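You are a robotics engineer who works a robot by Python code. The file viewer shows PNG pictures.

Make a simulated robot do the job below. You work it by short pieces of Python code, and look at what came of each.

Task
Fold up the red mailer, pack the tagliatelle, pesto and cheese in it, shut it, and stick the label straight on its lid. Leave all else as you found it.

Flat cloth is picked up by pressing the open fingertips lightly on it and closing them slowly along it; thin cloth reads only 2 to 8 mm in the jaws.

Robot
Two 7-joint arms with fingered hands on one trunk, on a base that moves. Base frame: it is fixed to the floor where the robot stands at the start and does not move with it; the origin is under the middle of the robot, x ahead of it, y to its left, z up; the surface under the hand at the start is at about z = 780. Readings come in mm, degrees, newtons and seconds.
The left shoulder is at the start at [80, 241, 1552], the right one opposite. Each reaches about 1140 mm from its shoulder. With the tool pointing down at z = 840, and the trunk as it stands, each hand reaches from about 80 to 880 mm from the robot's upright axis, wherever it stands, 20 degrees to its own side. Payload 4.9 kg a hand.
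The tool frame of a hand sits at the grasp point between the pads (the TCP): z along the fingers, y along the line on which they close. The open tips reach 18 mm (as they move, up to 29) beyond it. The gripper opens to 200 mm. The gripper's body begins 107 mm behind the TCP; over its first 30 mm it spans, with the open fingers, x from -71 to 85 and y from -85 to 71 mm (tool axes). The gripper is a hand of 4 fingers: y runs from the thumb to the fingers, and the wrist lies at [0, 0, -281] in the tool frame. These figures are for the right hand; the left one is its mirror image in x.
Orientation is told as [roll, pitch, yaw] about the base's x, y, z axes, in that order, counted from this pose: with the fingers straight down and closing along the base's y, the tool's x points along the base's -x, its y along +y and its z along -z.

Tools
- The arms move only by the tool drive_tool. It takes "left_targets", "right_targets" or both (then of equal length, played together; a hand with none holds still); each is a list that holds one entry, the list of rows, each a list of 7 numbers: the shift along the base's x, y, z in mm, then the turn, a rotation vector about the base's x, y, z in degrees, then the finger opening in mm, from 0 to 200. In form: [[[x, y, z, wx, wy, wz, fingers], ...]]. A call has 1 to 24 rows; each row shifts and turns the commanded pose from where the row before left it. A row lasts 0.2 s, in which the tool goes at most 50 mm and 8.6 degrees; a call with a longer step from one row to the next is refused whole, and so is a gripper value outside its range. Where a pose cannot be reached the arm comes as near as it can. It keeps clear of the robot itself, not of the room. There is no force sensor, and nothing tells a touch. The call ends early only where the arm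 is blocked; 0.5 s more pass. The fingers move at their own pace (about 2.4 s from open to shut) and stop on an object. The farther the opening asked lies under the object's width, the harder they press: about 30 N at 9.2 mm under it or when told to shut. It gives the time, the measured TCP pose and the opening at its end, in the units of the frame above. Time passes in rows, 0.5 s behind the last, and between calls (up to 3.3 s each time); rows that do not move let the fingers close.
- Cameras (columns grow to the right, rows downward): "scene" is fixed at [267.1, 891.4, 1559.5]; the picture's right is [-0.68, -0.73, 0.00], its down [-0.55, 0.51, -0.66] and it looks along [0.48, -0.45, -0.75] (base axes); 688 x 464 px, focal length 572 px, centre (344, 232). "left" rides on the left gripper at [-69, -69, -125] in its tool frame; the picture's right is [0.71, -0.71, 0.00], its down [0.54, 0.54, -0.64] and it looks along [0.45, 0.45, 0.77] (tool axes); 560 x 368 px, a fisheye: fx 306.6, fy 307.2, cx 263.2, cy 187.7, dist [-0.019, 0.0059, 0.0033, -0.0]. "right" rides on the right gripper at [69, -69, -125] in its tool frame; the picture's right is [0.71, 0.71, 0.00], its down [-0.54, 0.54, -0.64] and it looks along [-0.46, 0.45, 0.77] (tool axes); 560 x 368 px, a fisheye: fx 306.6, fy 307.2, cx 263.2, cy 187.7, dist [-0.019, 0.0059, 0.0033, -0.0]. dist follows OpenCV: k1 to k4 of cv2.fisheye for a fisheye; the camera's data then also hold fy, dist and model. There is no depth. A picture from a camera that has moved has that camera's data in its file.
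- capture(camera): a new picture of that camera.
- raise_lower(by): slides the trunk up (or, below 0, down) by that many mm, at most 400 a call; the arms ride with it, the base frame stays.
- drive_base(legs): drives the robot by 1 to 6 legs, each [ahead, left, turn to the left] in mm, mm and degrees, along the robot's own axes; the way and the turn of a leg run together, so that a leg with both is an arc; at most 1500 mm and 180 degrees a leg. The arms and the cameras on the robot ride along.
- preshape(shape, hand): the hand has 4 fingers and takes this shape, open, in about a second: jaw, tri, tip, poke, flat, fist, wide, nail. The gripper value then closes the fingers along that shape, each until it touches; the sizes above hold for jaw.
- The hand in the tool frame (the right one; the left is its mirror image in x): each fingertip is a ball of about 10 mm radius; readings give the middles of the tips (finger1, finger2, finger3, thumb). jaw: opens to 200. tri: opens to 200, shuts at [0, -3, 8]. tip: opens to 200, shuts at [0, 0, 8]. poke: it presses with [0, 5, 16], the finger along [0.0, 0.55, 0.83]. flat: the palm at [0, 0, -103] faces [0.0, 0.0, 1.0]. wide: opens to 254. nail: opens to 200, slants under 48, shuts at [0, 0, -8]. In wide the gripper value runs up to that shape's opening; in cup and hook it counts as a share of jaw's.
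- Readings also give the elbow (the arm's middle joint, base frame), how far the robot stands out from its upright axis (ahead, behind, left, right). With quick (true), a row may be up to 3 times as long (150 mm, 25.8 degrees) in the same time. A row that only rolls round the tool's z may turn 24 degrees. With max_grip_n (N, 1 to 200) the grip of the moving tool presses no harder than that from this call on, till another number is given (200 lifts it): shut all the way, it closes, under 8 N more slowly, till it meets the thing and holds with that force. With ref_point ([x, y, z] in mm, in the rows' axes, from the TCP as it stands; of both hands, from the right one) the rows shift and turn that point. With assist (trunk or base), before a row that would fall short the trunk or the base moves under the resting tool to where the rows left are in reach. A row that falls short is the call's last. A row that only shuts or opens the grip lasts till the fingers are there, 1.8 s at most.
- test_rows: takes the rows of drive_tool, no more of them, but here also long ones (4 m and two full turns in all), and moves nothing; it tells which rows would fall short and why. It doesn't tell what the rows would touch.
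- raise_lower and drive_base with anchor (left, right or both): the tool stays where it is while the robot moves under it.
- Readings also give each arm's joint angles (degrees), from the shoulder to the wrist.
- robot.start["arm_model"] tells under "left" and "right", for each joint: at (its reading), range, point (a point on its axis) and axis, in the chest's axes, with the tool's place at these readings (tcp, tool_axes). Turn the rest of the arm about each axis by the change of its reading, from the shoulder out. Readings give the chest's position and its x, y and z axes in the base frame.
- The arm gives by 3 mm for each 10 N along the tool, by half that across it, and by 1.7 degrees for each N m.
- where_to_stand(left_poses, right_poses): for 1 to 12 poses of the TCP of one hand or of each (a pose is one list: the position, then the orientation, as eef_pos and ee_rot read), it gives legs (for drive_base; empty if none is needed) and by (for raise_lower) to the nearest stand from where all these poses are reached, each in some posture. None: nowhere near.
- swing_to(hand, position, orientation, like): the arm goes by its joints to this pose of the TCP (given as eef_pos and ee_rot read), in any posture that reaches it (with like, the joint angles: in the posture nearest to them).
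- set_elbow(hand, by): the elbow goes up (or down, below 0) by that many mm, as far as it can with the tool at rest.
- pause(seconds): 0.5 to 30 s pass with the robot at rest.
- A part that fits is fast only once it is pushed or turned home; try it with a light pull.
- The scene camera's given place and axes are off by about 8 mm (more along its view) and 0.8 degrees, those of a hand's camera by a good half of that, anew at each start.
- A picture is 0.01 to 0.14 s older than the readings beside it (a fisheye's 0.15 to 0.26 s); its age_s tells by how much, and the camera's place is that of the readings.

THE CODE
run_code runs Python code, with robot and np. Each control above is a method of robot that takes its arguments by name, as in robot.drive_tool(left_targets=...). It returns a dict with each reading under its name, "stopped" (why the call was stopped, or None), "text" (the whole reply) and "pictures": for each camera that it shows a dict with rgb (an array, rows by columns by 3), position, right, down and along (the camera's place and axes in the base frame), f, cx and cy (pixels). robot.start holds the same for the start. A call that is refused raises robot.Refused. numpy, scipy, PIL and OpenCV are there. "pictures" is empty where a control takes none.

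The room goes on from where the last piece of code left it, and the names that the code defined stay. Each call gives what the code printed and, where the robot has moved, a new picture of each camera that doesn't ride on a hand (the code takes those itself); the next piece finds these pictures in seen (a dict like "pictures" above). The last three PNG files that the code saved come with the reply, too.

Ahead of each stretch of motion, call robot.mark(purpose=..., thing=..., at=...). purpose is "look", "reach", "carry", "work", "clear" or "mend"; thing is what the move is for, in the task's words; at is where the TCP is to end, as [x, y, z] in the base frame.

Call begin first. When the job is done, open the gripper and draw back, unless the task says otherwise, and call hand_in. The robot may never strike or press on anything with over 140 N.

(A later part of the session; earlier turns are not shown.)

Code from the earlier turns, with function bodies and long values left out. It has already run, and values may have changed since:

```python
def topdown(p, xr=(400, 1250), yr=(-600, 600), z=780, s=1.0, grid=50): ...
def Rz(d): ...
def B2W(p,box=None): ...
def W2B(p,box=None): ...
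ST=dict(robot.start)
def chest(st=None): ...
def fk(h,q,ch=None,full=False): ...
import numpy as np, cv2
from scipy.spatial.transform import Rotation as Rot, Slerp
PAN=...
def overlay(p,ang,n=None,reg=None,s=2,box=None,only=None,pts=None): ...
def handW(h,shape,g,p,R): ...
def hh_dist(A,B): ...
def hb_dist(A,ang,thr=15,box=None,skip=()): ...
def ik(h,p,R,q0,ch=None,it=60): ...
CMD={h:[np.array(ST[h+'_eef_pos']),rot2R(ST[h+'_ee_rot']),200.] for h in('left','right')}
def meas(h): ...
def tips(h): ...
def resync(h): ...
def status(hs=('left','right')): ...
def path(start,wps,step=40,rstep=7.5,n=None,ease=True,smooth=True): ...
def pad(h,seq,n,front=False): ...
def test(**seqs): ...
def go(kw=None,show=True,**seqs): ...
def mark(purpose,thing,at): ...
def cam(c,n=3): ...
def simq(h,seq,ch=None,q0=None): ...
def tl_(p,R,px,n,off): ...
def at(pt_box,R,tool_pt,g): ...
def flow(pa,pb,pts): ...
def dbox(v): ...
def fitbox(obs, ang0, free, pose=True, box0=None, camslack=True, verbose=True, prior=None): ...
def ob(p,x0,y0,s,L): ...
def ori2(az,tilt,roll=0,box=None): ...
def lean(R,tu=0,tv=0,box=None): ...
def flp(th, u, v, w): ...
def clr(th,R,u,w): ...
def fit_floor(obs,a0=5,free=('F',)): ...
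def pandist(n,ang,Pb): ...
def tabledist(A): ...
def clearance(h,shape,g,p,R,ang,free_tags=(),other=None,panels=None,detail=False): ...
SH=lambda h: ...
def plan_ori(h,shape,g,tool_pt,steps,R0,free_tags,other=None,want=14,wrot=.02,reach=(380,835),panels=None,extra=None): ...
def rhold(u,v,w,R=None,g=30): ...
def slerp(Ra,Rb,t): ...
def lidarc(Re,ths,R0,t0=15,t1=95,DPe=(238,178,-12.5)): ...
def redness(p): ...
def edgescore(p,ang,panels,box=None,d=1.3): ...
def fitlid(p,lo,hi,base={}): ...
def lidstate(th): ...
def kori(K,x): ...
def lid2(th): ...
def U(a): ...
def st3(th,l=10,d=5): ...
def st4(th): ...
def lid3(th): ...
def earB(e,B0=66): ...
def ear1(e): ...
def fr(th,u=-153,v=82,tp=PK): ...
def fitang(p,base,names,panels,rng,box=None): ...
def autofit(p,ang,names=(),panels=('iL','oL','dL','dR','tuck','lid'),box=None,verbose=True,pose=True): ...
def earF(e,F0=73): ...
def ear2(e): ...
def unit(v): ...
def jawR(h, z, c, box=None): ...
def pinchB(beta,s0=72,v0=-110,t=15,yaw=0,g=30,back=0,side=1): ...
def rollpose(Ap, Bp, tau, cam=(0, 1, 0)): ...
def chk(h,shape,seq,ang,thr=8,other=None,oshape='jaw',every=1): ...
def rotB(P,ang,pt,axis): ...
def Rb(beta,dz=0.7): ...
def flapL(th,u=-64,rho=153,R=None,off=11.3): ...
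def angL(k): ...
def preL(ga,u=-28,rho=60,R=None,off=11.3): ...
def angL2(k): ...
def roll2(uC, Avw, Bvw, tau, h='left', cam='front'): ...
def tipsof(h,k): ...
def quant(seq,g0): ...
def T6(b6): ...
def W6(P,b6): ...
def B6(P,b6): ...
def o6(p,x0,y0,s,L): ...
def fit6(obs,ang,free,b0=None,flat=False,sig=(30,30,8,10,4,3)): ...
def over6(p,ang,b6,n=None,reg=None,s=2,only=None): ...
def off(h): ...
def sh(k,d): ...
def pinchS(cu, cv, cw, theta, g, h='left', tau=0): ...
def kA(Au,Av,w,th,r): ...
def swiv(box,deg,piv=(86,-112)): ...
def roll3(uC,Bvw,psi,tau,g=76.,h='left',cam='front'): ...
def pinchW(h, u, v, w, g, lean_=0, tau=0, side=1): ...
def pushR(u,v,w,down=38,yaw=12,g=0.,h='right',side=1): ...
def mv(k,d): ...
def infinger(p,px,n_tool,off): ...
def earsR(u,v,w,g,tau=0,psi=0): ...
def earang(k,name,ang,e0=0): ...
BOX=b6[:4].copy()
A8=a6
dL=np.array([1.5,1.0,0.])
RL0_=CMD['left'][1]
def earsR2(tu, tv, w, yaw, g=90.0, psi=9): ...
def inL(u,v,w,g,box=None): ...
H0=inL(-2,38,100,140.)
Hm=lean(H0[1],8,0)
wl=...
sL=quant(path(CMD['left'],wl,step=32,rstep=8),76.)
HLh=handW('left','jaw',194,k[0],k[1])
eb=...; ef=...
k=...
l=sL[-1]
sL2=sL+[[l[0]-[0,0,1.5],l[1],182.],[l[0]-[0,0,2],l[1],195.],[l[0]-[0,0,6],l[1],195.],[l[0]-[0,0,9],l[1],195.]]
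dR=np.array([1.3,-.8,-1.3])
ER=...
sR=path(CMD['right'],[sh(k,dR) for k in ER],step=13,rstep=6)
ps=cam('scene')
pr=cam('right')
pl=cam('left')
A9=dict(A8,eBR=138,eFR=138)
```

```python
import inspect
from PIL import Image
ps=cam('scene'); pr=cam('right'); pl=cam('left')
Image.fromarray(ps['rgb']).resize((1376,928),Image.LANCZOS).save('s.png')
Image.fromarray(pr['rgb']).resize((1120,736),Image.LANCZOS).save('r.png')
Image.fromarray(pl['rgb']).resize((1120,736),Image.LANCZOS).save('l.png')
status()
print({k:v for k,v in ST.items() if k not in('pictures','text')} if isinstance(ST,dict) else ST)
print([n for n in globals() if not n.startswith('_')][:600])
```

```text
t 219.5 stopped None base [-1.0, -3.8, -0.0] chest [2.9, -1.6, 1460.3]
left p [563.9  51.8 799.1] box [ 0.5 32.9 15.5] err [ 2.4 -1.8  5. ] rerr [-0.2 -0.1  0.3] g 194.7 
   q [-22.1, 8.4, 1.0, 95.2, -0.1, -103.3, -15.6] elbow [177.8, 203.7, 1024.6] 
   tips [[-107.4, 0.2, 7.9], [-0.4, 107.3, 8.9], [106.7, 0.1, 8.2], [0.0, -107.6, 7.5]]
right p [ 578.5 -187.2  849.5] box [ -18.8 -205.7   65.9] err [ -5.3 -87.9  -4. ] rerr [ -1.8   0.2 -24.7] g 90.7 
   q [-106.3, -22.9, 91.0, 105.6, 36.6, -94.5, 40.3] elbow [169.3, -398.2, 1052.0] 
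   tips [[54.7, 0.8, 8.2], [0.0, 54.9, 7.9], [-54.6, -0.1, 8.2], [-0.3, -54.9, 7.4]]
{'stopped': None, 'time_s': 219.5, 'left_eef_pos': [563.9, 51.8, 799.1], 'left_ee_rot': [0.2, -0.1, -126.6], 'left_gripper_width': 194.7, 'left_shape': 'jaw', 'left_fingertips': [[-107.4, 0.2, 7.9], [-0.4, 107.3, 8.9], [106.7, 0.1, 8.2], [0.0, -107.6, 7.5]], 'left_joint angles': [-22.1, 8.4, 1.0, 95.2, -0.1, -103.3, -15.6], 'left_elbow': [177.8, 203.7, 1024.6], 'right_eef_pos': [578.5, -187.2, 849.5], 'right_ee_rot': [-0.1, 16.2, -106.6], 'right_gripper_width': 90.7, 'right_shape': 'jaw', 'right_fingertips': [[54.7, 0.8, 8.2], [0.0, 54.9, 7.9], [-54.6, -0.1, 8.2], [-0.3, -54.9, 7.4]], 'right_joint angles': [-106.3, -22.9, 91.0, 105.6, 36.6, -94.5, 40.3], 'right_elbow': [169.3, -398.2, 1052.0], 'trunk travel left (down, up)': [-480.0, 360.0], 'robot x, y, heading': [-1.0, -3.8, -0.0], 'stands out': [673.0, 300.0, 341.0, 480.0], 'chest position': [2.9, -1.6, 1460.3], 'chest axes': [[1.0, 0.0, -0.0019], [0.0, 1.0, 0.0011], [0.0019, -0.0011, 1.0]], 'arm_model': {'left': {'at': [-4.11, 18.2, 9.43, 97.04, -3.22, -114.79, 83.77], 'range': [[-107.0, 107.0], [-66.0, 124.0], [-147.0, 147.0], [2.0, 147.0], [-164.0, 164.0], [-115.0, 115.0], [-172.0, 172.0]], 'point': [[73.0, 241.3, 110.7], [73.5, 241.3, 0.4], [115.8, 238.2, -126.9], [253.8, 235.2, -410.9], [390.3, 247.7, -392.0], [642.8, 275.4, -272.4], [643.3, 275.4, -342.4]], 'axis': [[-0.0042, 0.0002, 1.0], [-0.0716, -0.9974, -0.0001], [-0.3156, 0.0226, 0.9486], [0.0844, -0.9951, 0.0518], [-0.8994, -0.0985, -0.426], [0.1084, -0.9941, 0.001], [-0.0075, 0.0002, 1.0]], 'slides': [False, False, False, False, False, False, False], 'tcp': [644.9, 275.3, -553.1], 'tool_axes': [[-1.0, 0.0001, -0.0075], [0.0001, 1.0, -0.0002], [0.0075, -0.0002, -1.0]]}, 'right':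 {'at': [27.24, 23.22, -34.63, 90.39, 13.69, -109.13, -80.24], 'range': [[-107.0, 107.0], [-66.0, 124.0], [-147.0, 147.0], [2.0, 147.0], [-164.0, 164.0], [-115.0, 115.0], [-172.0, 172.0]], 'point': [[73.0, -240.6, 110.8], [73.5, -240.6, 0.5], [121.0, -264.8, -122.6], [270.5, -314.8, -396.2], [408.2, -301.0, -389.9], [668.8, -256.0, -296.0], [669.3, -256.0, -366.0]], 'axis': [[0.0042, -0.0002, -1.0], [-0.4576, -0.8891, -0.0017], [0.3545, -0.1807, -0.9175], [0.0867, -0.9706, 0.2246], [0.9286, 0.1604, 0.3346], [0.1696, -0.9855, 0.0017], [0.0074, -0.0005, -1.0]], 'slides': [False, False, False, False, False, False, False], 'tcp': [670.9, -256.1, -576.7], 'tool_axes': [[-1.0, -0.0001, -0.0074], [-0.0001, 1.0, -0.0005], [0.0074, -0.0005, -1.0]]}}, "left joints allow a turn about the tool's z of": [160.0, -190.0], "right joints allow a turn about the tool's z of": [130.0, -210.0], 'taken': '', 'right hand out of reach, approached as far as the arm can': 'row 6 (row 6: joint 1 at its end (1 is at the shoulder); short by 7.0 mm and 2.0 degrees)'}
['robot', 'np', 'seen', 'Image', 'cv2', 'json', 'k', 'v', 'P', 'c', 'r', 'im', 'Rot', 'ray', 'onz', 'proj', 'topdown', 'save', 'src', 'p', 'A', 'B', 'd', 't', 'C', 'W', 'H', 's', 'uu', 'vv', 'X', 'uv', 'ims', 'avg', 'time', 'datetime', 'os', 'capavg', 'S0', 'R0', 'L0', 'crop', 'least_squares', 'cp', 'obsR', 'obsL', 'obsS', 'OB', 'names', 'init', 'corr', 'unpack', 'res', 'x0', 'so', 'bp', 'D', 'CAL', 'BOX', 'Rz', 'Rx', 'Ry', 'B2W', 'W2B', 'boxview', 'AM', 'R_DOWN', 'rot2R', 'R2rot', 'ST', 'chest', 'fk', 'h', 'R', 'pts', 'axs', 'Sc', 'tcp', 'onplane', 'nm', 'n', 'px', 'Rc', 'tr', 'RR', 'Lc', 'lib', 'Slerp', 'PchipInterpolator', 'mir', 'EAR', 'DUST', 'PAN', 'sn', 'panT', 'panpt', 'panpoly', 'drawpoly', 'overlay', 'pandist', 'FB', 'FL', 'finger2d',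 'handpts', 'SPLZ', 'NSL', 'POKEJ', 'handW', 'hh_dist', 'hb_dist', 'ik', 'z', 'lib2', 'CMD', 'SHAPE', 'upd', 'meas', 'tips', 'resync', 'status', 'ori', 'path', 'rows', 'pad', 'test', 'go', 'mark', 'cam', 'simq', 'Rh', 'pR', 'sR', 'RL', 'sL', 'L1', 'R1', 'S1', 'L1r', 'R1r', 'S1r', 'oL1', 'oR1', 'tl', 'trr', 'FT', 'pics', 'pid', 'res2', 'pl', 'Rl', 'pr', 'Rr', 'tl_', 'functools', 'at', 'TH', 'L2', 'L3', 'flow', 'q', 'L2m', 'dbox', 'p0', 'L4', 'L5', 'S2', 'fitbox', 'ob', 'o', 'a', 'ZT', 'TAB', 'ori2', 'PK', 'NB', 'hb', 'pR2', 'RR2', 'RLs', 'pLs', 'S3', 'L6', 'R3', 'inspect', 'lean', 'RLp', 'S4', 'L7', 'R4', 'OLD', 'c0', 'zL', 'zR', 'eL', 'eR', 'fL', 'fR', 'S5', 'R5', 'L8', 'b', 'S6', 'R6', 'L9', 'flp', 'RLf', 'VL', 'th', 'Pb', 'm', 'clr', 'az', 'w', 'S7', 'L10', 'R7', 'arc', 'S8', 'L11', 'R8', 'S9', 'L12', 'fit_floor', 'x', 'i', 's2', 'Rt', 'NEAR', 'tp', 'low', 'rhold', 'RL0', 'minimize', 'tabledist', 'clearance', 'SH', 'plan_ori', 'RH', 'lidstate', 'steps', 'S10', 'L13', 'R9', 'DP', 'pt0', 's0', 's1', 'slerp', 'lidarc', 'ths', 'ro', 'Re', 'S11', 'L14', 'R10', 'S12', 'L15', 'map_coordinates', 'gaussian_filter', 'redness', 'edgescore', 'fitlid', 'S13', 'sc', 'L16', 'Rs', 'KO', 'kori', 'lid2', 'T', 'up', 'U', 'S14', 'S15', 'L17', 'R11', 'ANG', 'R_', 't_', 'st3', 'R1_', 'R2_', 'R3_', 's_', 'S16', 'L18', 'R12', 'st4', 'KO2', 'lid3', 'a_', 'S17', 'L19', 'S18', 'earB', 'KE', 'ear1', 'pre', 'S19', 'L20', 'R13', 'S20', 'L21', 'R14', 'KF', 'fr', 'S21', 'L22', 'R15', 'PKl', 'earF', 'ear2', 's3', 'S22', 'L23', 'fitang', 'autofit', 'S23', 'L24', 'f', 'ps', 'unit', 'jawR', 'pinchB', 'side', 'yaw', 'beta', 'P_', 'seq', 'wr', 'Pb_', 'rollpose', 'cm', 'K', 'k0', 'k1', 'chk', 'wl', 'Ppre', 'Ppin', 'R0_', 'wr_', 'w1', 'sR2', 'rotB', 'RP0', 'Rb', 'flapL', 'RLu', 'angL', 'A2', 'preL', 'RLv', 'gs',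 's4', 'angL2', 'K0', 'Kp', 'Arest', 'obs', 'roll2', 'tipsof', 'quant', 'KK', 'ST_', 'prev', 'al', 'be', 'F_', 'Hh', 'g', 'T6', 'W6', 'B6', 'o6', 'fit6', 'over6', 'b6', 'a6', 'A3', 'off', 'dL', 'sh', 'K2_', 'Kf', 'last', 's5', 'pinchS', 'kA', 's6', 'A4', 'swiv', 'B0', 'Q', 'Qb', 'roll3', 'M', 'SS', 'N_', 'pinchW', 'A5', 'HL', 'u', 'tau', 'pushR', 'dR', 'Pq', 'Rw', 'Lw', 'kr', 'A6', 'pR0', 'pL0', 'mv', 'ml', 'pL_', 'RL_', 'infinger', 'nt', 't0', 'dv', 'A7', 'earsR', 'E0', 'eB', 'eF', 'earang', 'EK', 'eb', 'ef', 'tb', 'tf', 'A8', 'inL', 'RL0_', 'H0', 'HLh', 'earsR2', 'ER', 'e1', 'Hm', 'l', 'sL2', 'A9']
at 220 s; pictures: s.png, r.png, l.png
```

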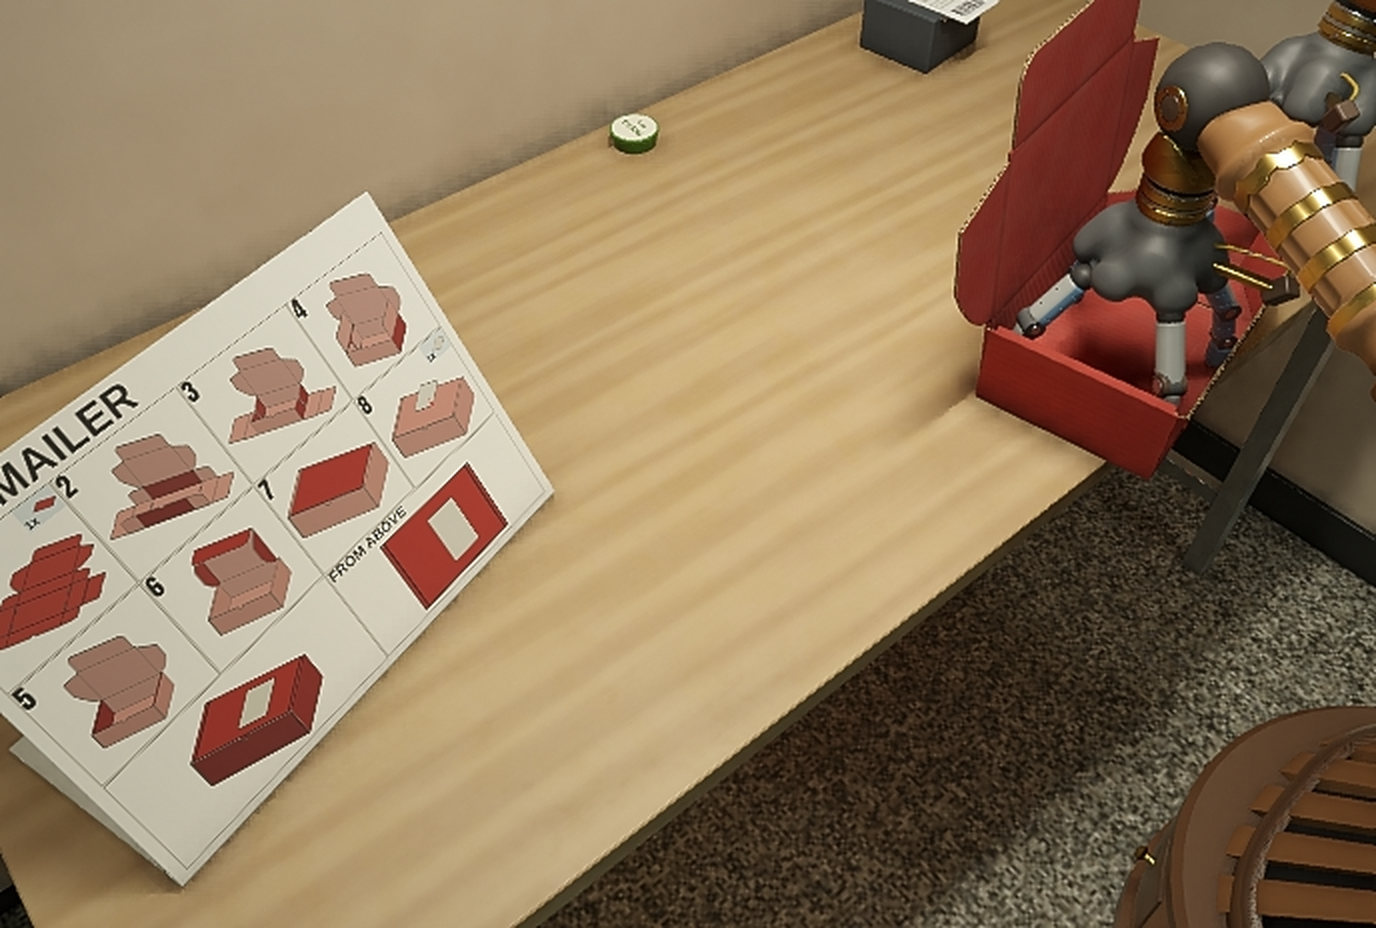

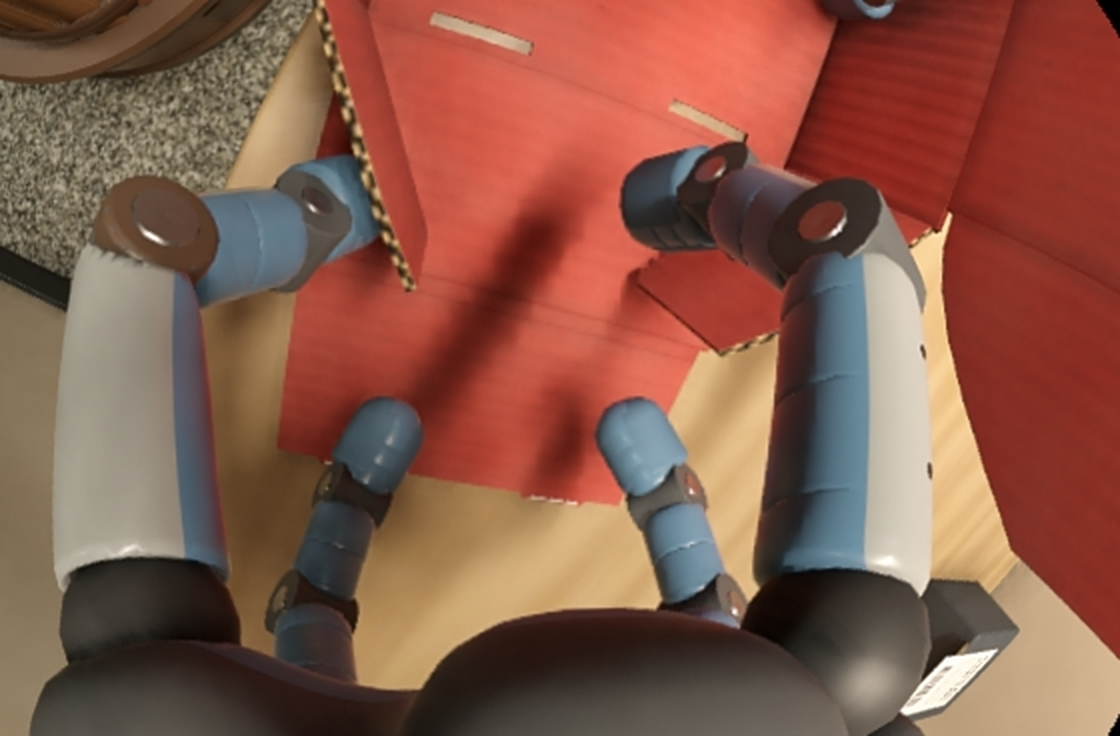

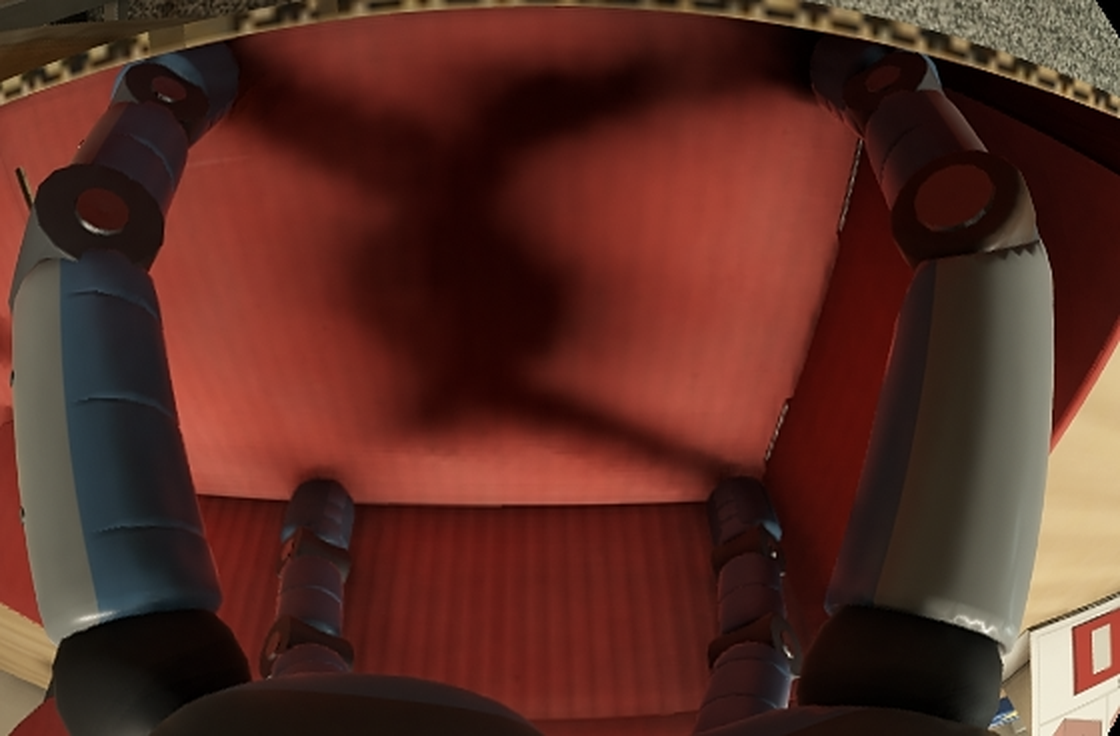

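```python
resync('right')
print(CMD['right'], CMD['left'])
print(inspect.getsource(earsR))
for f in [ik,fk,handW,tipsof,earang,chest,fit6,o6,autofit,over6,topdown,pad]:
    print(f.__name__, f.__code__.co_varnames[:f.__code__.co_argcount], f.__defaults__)
KK=[earsR2(-57,-174,57,-20,psi=18),earsR2(-55,-166,58,-8,psi=18)]+[earsR2(-55,v,61,0,psi=18) for v in (-156,-140,-126,-117)]
sR=path(CMD['right'],KK,step=18,rstep=6)
print(len(sR))
print(test(right=sR))
```

```text
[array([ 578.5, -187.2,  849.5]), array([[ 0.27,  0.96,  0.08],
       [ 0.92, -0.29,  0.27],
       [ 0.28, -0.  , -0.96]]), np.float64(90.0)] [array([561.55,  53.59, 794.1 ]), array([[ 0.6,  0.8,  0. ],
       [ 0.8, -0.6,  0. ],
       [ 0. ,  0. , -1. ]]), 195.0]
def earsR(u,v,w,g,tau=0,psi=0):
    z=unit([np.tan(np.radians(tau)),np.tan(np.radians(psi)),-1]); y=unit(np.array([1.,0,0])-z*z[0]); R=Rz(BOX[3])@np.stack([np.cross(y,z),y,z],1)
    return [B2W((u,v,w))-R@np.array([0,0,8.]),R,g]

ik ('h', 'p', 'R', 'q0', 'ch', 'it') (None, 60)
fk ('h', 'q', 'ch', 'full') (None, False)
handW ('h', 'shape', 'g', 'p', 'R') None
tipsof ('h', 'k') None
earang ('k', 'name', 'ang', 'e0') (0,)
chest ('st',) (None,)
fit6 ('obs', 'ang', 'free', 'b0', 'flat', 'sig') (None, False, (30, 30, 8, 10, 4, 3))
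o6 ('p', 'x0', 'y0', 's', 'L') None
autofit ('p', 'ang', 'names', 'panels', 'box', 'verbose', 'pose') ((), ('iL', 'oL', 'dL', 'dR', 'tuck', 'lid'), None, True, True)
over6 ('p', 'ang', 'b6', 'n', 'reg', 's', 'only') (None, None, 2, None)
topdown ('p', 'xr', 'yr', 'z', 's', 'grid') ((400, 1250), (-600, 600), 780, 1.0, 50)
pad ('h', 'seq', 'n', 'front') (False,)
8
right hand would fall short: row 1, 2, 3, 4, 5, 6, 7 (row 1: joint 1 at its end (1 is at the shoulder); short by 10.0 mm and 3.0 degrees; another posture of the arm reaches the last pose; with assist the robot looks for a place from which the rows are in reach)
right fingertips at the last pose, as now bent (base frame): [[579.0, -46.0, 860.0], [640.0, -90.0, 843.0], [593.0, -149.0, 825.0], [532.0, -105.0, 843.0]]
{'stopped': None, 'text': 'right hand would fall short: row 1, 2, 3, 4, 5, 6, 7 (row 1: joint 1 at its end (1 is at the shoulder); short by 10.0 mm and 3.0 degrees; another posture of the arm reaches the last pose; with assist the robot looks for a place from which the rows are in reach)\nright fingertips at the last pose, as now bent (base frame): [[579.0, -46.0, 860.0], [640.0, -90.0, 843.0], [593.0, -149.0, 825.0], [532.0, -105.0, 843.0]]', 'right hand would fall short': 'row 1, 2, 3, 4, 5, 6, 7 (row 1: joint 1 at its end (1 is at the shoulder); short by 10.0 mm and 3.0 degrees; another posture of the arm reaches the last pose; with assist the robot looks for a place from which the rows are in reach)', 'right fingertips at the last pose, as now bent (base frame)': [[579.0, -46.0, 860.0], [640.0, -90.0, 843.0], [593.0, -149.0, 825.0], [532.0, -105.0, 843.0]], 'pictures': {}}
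at 220 s; pictures: scene
```

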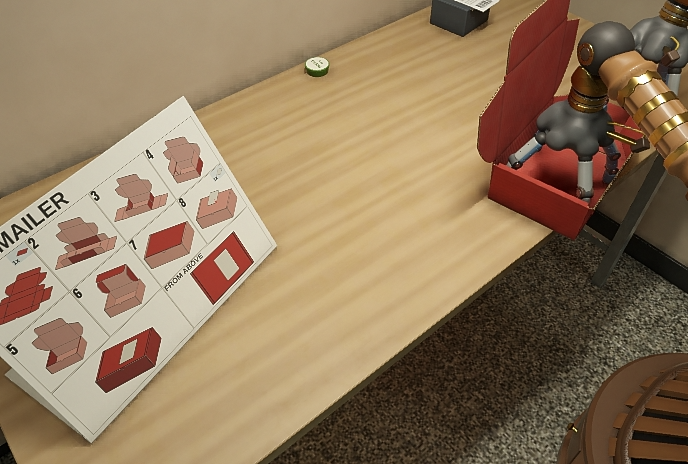

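```python
q0=np.array(ST['right_joint angles'],float)
out=fk('right',q0); print(out[0], meas('right')[0])
def jac(h,q,ch=None):
    p,R=fk(h,q,ch)[:2]; J=np.zeros((6,7))
    for i in range(7):
        q2=q.copy(); q2[i]+=0.01; p2,R2=fk(h,q2,ch)[:2]
        J[:3,i]=(p2-p)/0.01; J[3:,i]=Rot.from_matrix(R2@R.T).as_rotvec()*300/0.01
    return J
def selfm(h,q,sgn,n=60,st=3,ch=None):
    p,R=fk(h,q,ch)[:2]; prev=None; o=[]
    for k in range(n):
        J=jac(h,q,ch); v=np.linalg.svd(J)[2][-1]
        if prev is None: v=v*sgn*np.sign(v[0])
        elif v@prev<0: v=-v
        prev=v; q=q+v*st
        for _ in range(3):
            p2,R2=fk(h,q,ch)[:2]; e=np.r_[p-p2,Rot.from_matrix(R@R2.T).as_rotvec()*300]
            q=q+np.linalg.pinv(jac(h,q,ch))@e
        o.append(q.copy())
    return o
f_=fk('right',q0,None,True); print(len(f_)); 
for sgn in (1,-1):
    for q in selfm('right',q0.copy(),sgn,80,4)[::5]:
        f_=fk('right',q,None,True); print(sgn,q.round(),np.array(f_[2])[3].round())
```

```text
[ 574.57 -187.11  848.81] [ 578.5 -187.2  849.5]
4
1 [-106.  -25.   89.  106.   38.  -93.   42.] [ 170. -411. 1055.]
1 [-108.  -36.   81.  106.   46.  -85.   51.] [ 196. -475. 1096.]
1 [-112.  -47.   74.  106.   54.  -75.   59.] [ 233. -526. 1150.]
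1 [-117.  -59.   67.  106.   60.  -65.   66.] [ 278. -559. 1214.]
1 [-122.  -69.   60.  106.   65.  -54.   73.] [ 327. -570. 1283.]
1 [-129.  -79.   52.  106.   69.  -42.   80.] [ 376. -558. 1350.]
1 [-137.  -87.   43.  106.   72.  -30.   87.] [ 421. -526. 1411.]
1 [-145.  -94.   34.  106.   73.  -19.   95.] [ 458. -478. 1460.]
1 [-153.  -99.   26.  106.   68.  -11.  107.] [ 483. -431. 1491.]
1 [-157. -100.   22.  106.   56.   -6.  122.] [ 493. -405. 1503.]
1 [-159. -101.   20.  106.   43.   -5.  136.] [ 497. -392. 1509.]
1 [-160. -101.   19.  106.   30.   -4.  151.] [ 500. -383. 1512.]
1 [-161. -102.   18.  106.   16.   -4.  165.] [ 501. -377. 1514.]
1 [-162. -102.   17.  106.    2.   -3.  180.] [ 503. -372. 1516.]
1 [-162. -102.   16.  106.  -12.   -4.  194.] [ 504. -366. 1517.]
1 [-163. -102.   15.  106.  -26.   -4.  209.] [ 506. -360. 1519.]
-1 [-106.  -21.   93.  106.   35.  -96.   38.] [ 163. -384. 1043.]
-1 [-111.  -12.  105.  106.   27. -101.   30.] [ 153. -325. 1026.]
-1 [-122.   -8.  119.  106.   23. -103.   26.] [ 150. -290. 1020.]
-1 [-135.   -6.  134.  106.   20. -104.   23.] [ 150. -273. 1018.]
-1 [-148.   -5.  149.  106.   19. -104.   21.] [ 150. -262. 1018.]
-1 [-162.   -4.  163.  106.   18. -105.   20.] [ 150. -253. 1017.]
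-1 [-175.   -4.  178.  106.   17. -105.   19.] [ 150. -246. 1017.]
-1 [-189.   -4.  192.  106.   16. -105.   18.] [ 150. -239. 1017.]
-1 [-203.   -5.  207.  106.   14. -106.   17.] [ 151. -231. 1018.]
-1 [-216.   -5.  221.  106.   13. -106.   15.] [ 152. -221. 1018.]
-1 [-229.   -7.  236.  106.   11. -107.   13.] [ 153. -206. 1019.]
-1 [-241.  -10.  251.  106.    7. -107.    9.] [ 157. -179. 1023.]
-1 [-248.  -17.  264.  106.   -1. -108.    1.] [ 168. -129. 1036.]
-1 [-248.  -27.  272.  106.  -11. -106.  -10.] [ 190.  -69. 1062.]
-1 [-247.  -37.  279.  106.  -22. -103.  -21.] [ 221.  -14. 1102.]
-1 [-243.  -48.  286.  106.  -32.  -98.  -32.] [ 260.   29. 1153.]
at 220 s; pictures: none, as the robot has not moved
```

```python
Acur=dict(A8); Acur['eFR']=36
overlay(pr,Acur,'r.png',None,2)
BT=[531,8,783.6,-4.5]
def withbox(b,f):
    global BOX
    old=BOX; BOX=np.array(b,float)
    try: return f()
    finally: BOX=old
def rebox(k,b0,b1):
    R=Rz(b1[3]-b0[3]); return [np.array(b1[:3])+R@(k[0]-np.array(b0[:3])),R@k[1],k[2]]
B0=np.array(BOX,float)
def blend(b0,b1,t): return np.array(b0)*(1-t)+np.array(b1)*t
n=7; ts=[(1-np.cos(np.pi*(i+1)/n))/2 for i in range(n)]
kL=[CMD['left'][0]+np.array([0,0,1.5]),CMD['left'][1],195.]
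sL=[rebox(kL,B0,blend(B0,BT,t)) for t in ts]
sR=[rebox(CMD['right'],B0,blend(B0,BT,t)) for t in ts]
KK=withbox(BT,lambda:[earsR2(-57,-174,57,-20,psi=18),earsR2(-55,-166,58,-8,psi=18)]+[earsR2(-55,v,61,0,psi=18) for v in (-156,-140,-126,-117)])
s2=path(sR[-1],KK,step=18,rstep=6)
_=test(left=sL+[sL[-1]]*len(s2),right=sR+s2)
print(W2B(CMD['left'][0]))
```

```text
every row is in reach
left fingertips at the last pose, as now bent (base frame): [[453.0, -26.0, 787.0], [604.0, -38.0, 787.0], [615.0, 113.0, 788.0], [465.0, 125.0, 787.0]]
right fingertips at the last pose, as now bent (base frame): [[527.0, -57.0, 860.0], [578.0, -114.0, 843.0], [519.0, -162.0, 825.0], [468.0, -105.0, 843.0]]
[-1.63 35.02 10.5 ]
at 220 s; pictures: scene, r.png
```

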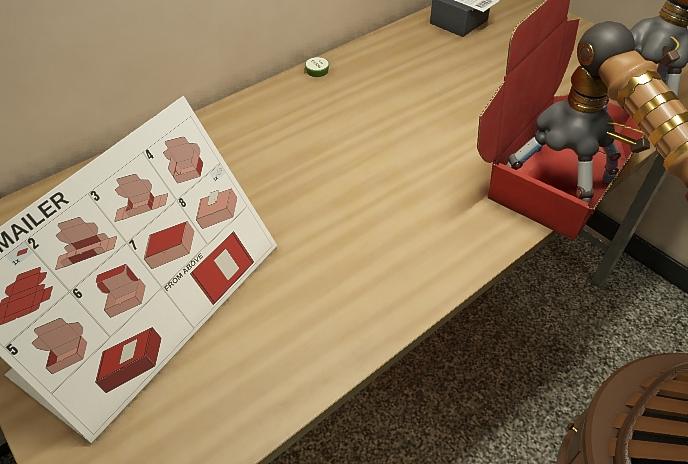

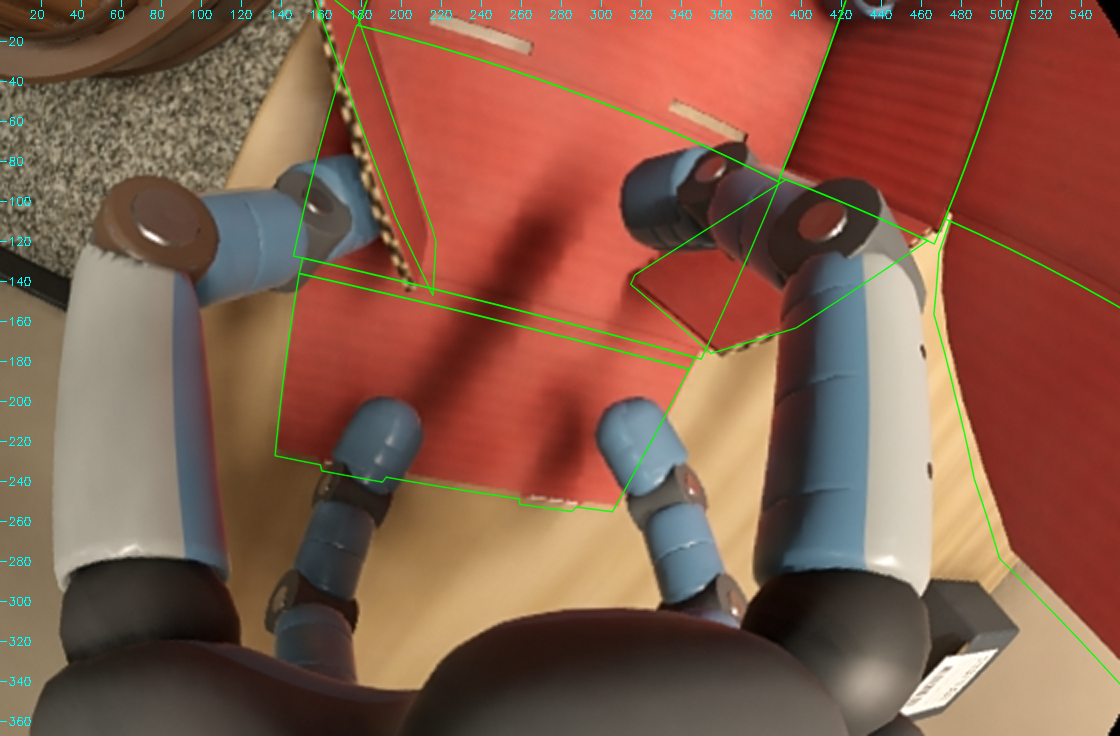

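```python
mark('carry','red mailer',sL[-1][0])
r=go(left=sL,right=sR)
BOX=np.array(BT,float)
ps=cam('scene'); pr=cam('right')
overlay(pr,Acur,'r.png',None,2)
overlay(ps,Acur,'s.png',(440,0,688,280),4)
```

```text
["left joints allow a turn about the tool's z of: [140.0, -200.0]", "right joints allow a turn about the tool's z of: [130.0, -260.0]"]
t 221.4 stopped None base [-1.0, -3.8, -0.0] chest [3.4, -1.3, 1460.4]
left p [536.2  42.8 800.1] box [-28.2  27.9  16.5] err [ 4.1 -0.2  4.5] rerr [0.  0.1 0.8] g 195.5 
   q [-22.7, 5.8, -0.9, 98.4, 0.1, -104.2, -25.0] elbow [158.3, 207.8, 1021.7] 
   tips [[-106.2, -0.4, 9.9], [-0.2, 107.6, 7.4], [106.7, -0.8, 8.4], [0.0, -107.6, 7.5]]
right p [ 496.  -196.7  846.9] box [-101.8 -203.5   63.3] err [-0.1 -1.1 -2.6] rerr [ 0.3 -0.1  0.1] g 88.4 
   q [-74.6, -23.8, 60.5, 118.9, 31.5, -92.4, 53.0] elbow [72.8, -408.6, 1044.4] 
   tips [[54.7, 0.8, 8.2], [0.0, 54.9, 7.9], [-54.6, -0.1, 8.2], [-0.7, -54.7, 9.5]]
at 221 s; pictures: scene, r.png, s.png
```

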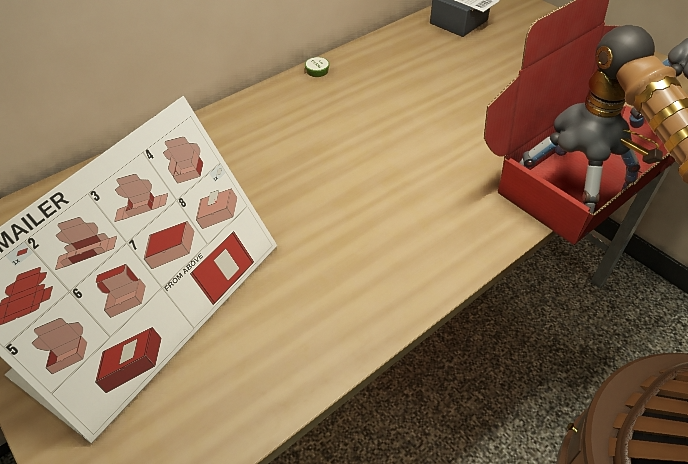

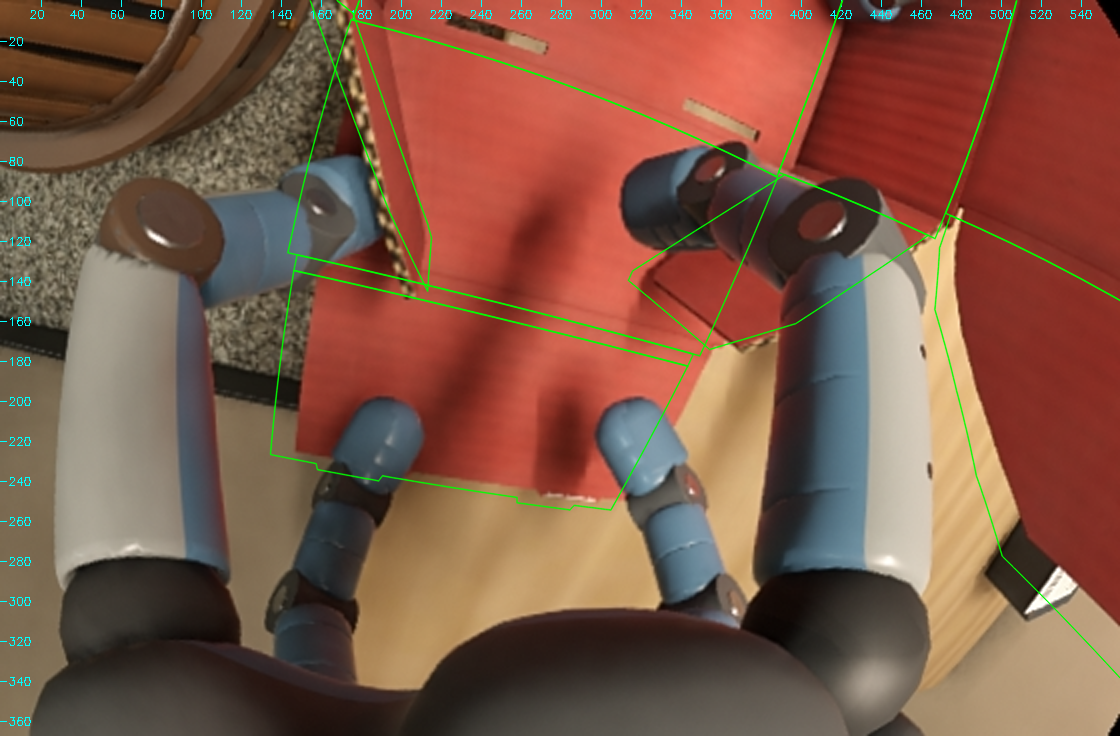

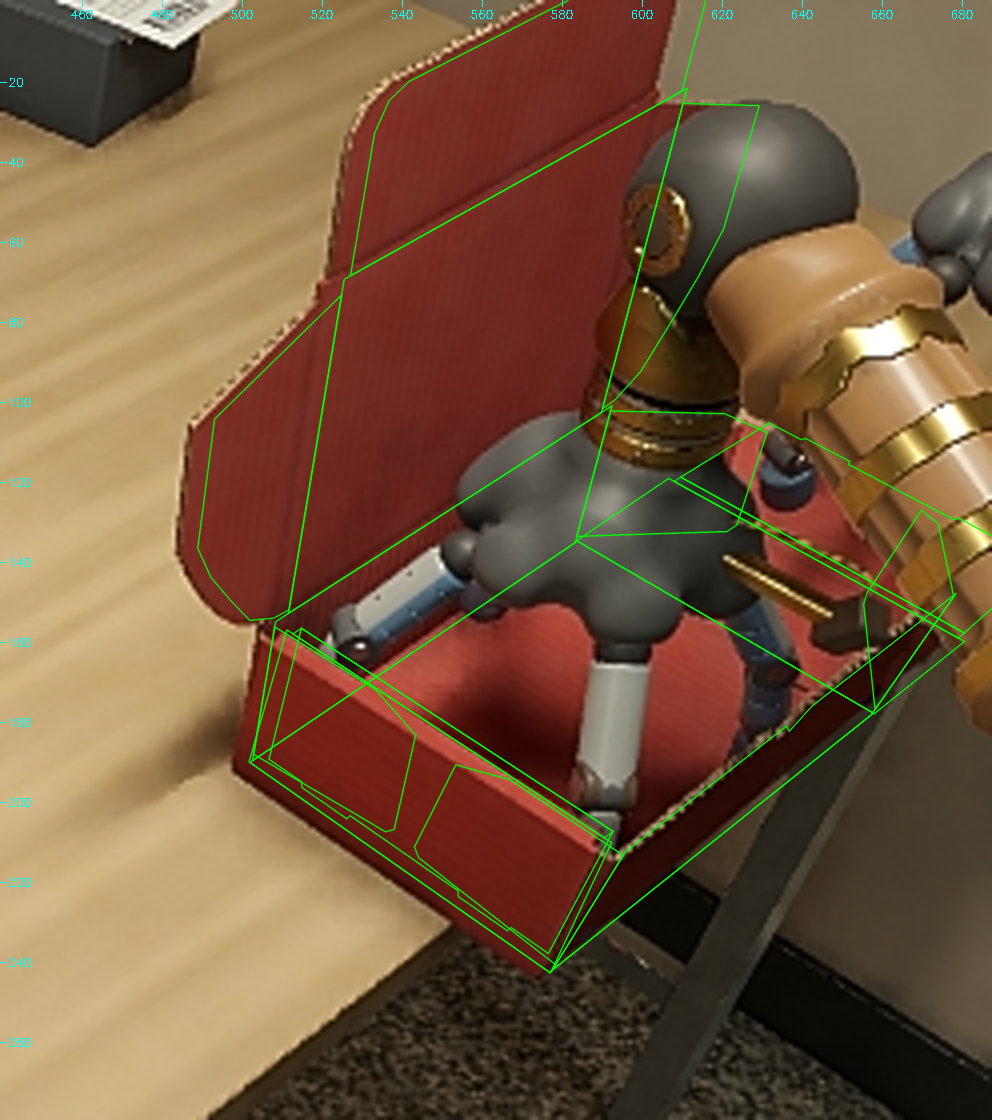

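```python
print({k:np.round(v[-1],1).tolist() if not np.isscalar(v[-1]) else v[-1] for k,v in PAN.items() if k in('iR','oR','sR','eFR','eBR','dR','tuck','lid')})
print(PAN['iR'])
o=autofit(pr,Acur,('eBR',),('iR','oR','dR','eBR'))
print(o)
```

```text
{'lid': [[169, -121], [337, -121], [337, 121], [169, 121]], 'tuck': [[337, -117], [398, -117], [409, -111], [413, -100], [413, 100], [409, 111], [398, 117], [337, 117]], 'eFR': [[-90, -130], [-90, -207], [-94, -211], [-150, -211], [-162, -187], [-166, -130]], 'eBR': [[90, -130], [90, -207], [94, -211], [150, -211], [162, -187], [166, -130]], 'dR': [[171, -121], [172, -132], [180, -150], [200, -167], [220, -183], [241, -195], [304, -195], [330, -121]], 'oR': [[-86.5, -132.0], [86.5, -132.0], [86.5, -216.0], [-86.5, -216.0]], 'sR': [[-83, -216], [83, -216], [83, -222], [-83, -222]], 'iR': [[-83, -222], [83, -222], [80, -303], [60, -303], [59, -306], [32, -306], [31, -303], [-31, -303], [-32, -306], [-59, -306], [-60, -303], [-80, -303]]}
('sR', (0, -222), (0, -1), [(-83, -222), (83, -222), (80, -303), (60, -303), (59, -306), (32, -306), (31, -303), (-31, -303), (-32, -306), (-59, -306), (-60, -303), (-80, -303)])
auto [536.98  13.52 783.6   -3.76] {'eBR': np.float64(38.3)} 469
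(array([536.98,  13.52, 783.6 ,  -3.76]), {'B': 84.22509429303132, 'lid': -0.1294511493793667, 'F': 85.45027179610506, 'eFL': 90.0, 'eBL': 90.0, 'oL': 90.0, 'sL': 90.0, 'iL': 90.0, 'eBR': np.float64(38.2944562945077), 'eFR': 36})
at 221 s; pictures: none, as the robot has not moved
```

```python
BOX=o[0].copy(); A8['eBR']=38.3
KK=[earsR2(-57,-174,57,-20,psi=18),earsR2(-55,-166,58,-8,psi=18)]+[earsR2(-55,v,61,0,psi=18) for v in (-156,-140,-126,-117)]
sR=path(CMD['right'],KK,step=13,rstep=5)
kLm=[meas('left')[0],meas('left')[1],195.]
def ear_of(k):
    a=dict(A8); a['eFR']=earang(k,'eFR',A8,0); a['eBR']=max(38,earang(k,'eBR',A8,38)); return a
for i,k in enumerate(sR):
    try: print(i, earang(k,'eFR',A8,0), earang(k,'eBR',A8,38))
    except Exception as e: print(e)
chk('right','jaw',sR,A9,3,[kLm])
_=test(right=sR)
print(W2B(kLm[0]), tipsof('left',kLm))
```

```text
0 (np.float64(34.0), 37) (0, 0)
1 (np.float64(45.0), 37) (0, 0)
2 (np.float64(45.0), 37) (np.float64(35.0), 17)
3 (np.float64(45.0), 37) (np.float64(40.0), 17)
4 (np.float64(45.0), 37) (np.float64(45.0), 17)
5 (np.float64(45.0), 32) (np.float64(54.0), 17)
6 (np.float64(45.0), 32) (np.float64(69.0), 17)
7 (np.float64(45.0), 31) (np.float64(83.0), 17)
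8 (np.float64(45.0), 31) (np.float64(83.0), 12)
9 (0, 0) (np.float64(83.0), 11)
10 (0, 0) (np.float64(83.0), 11)
0 [ -21. -208.   65.] 90 {} tab 34 27 (93.7, 0, 50)
1 [ -11. -200.   65.] 90 {} tab 33 27 (87.0, 0, 50)
2 [  -5. -193.   65.] 90 {} tab 32 27 (79.8, 0, 50)
3 [  -3. -186.   65.] 90 {} tab 33 27 (71.3, 0, 50)
4 [  -1. -179.   65.] 90 {} tab 33 27 (62.6, 0, 50)
5 [  -0. -170.   67.] 90 {} tab 34 27 (52.7, 0, 50)
6 [  -0. -160.   69.] 90 {} tab 36 27 (41.7, 0, 50)
7 [   0. -148.   69.] 90 {} tab 36 27 (30.0, 0, 50)
8 [   0. -136.   69.] 90 {} tab 36 27 (18.0, 0, 50)
9 [   0. -124.   69.] 90 {'eFR': (1.4, 31), 'eBR': (2.6, 11)} tab 36 27 (6.2, 0, 50)
10 [   0. -119.   69.] 90 {'eFR': (-1.7, 31), 'eBR': (-0.5, 11)} tab 36 27 (1.4, 0, 50)
every row is in reach
right fingertips at the last pose, as now bent (base frame): [[534.0, -52.0, 860.0], [585.0, -108.0, 843.0], [527.0, -156.0, 825.0], [476.0, -100.0, 842.0]]
[-2.7  29.17 16.5 ] [[-79.   -47.29   8.69]
 [ 73.73 -47.12   8.31]
 [ 73.56 105.62   8.31]
 [-79.17 105.45   8.69]]
at 221 s; pictures: scene
```

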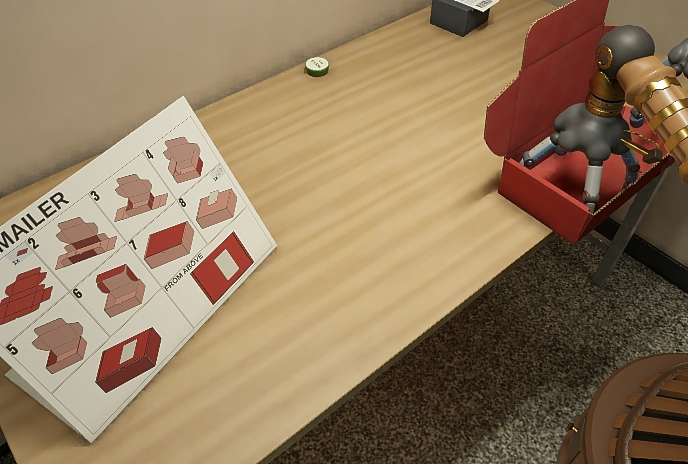

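```python
HL=handW('left','jaw',195,kLm[0],kLm[1])
def earmax(k,name):
    Hh=handW('right','jaw',k[2],k[0],k[1]); best=None
    for e in np.arange(160,60,-1.):
        a=dict(A8); a['eFR']=a['eBR']=e
        o=hb_dist(Hh,a,0)
        if name in o: return e+1,o[name][1]
for psi in (18,21,24):
  for v in (-120,-117,-114):
    for g in (90,):
        k=earsR2(-55,v,61,0,g=g,psi=psi); Hh=handW('right','jaw',k[2],k[0],k[1])
        print(psi,v,g,earmax(k,'eFR'),earmax(k,'eBR'),hh_dist(Hh,HL),{a:b for a,b in hb_dist(Hh,A9,6).items() if a[0]!='e'})
```

```text
18 -120 90 (np.float64(138.0), 31) (np.float64(134.0), 11) (4.4, 0, 50) {'dR': (5.2, 10)}
18 -117 90 (np.float64(144.0), 31) (np.float64(140.0), 11) (1.4, 0, 50) {'dR': (5.2, 10)}
18 -114 90 (np.float64(149.0), 31) (np.float64(145.0), 11) (-1.6, 0, 50) {'dR': (5.2, 10)}
21 -120 90 (np.float64(135.0), 31) (np.float64(131.0), 11) (8.5, 1, 50) {'dR': (5.1, 10)}
21 -117 90 (np.float64(142.0), 31) (np.float64(138.0), 11) (5.6, 1, 50) {'dR': (5.1, 10)}
21 -114 90 (np.float64(148.0), 31) (np.float64(144.0), 11) (2.6, 1, 50) {'dR': (5.1, 10)}
24 -120 90 (np.float64(133.0), 31) (np.float64(129.0), 11) (12.2, 1, 50) {'dR': (5.0, 10)}
24 -117 90 (np.float64(140.0), 31) (np.float64(136.0), 11) (9.2, 1, 50) {'dR': (5.0, 10)}
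24 -114 90 (np.float64(146.0), 31) (np.float64(142.0), 11) (6.2, 1, 50) {'dR': (5.0, 10)}
at 221 s; pictures: none, as the robot has not moved
```

```python
KK=[earsR2(-57,-174,57,-20,psi=19),earsR2(-55,-166,58,-8,psi=20),earsR2(-54.5,-156,61,0,psi=21),earsR2(-54.5,-140,61,0,psi=23),earsR2(-54.5,-126,61,0,psi=24),earsR2(-54.5,-116,61,0,psi=24)]
sR=path(CMD['right'],KK,step=13,rstep=5)
t_=test(right=sR)
if 'every row' in t_['text']:
    mark('work','red mailer',sR[-1][0])
    r=go(right=sR)
    ps=cam('scene'); pr=cam('right'); pl=cam('left')
    Acur=dict(A8); Acur['eFR']=Acur['eBR']=140
    overlay(pr,Acur,'r.png',None,2)
    overlay(pl,Acur,'l.png',None,2)
```

```text
every row is in reach
right fingertips at the last pose, as now bent (base frame): [[534.0, -53.0, 865.0], [586.0, -107.0, 842.0], [528.0, -153.0, 820.0], [476.0, -99.0, 842.0]]
["right joints allow a turn about the tool's z of: [250.0, -210.0]"]
t 224.1 stopped None base [-1.0, -3.8, -0.0] chest [3.1, -1.9, 1462.3]
left p [535.8  42.5 799.9] box [-3.1 28.8 16.3] err [ 3.7 -0.5  4.3] rerr [0.  0.1 0.9] g 193.7 
   q [-22.7, 5.6, -0.9, 98.6, 0.1, -104.1, -25.0] elbow [155.9, 207.4, 1020.1] 
   tips [[-107.5, 0.2, 8.1], [-0.3, 106.9, 7.3], [106.9, 0.1, 8.8], [0.0, -107.6, 7.5]]
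right p [ 530.6 -108.2  849.5] box [   1.6 -121.9   65.9] err [ 1.  -2.7 -2.4] rerr [ 0.1 -0.  -0.4] g 90.4 
   q [-97.5, -17.3, 81.1, 109.3, 39.4, -94.4, 29.8] elbow [137.5, -360.7, 1033.0] 
   tips [[54.7, 0.8, 8.2], [-1.5, 54.7, 8.2], [-54.6, -0.1, 8.2], [-0.5, -55.7, 7.7]]
at 225 s; pictures: scene, r.png, l.png
```

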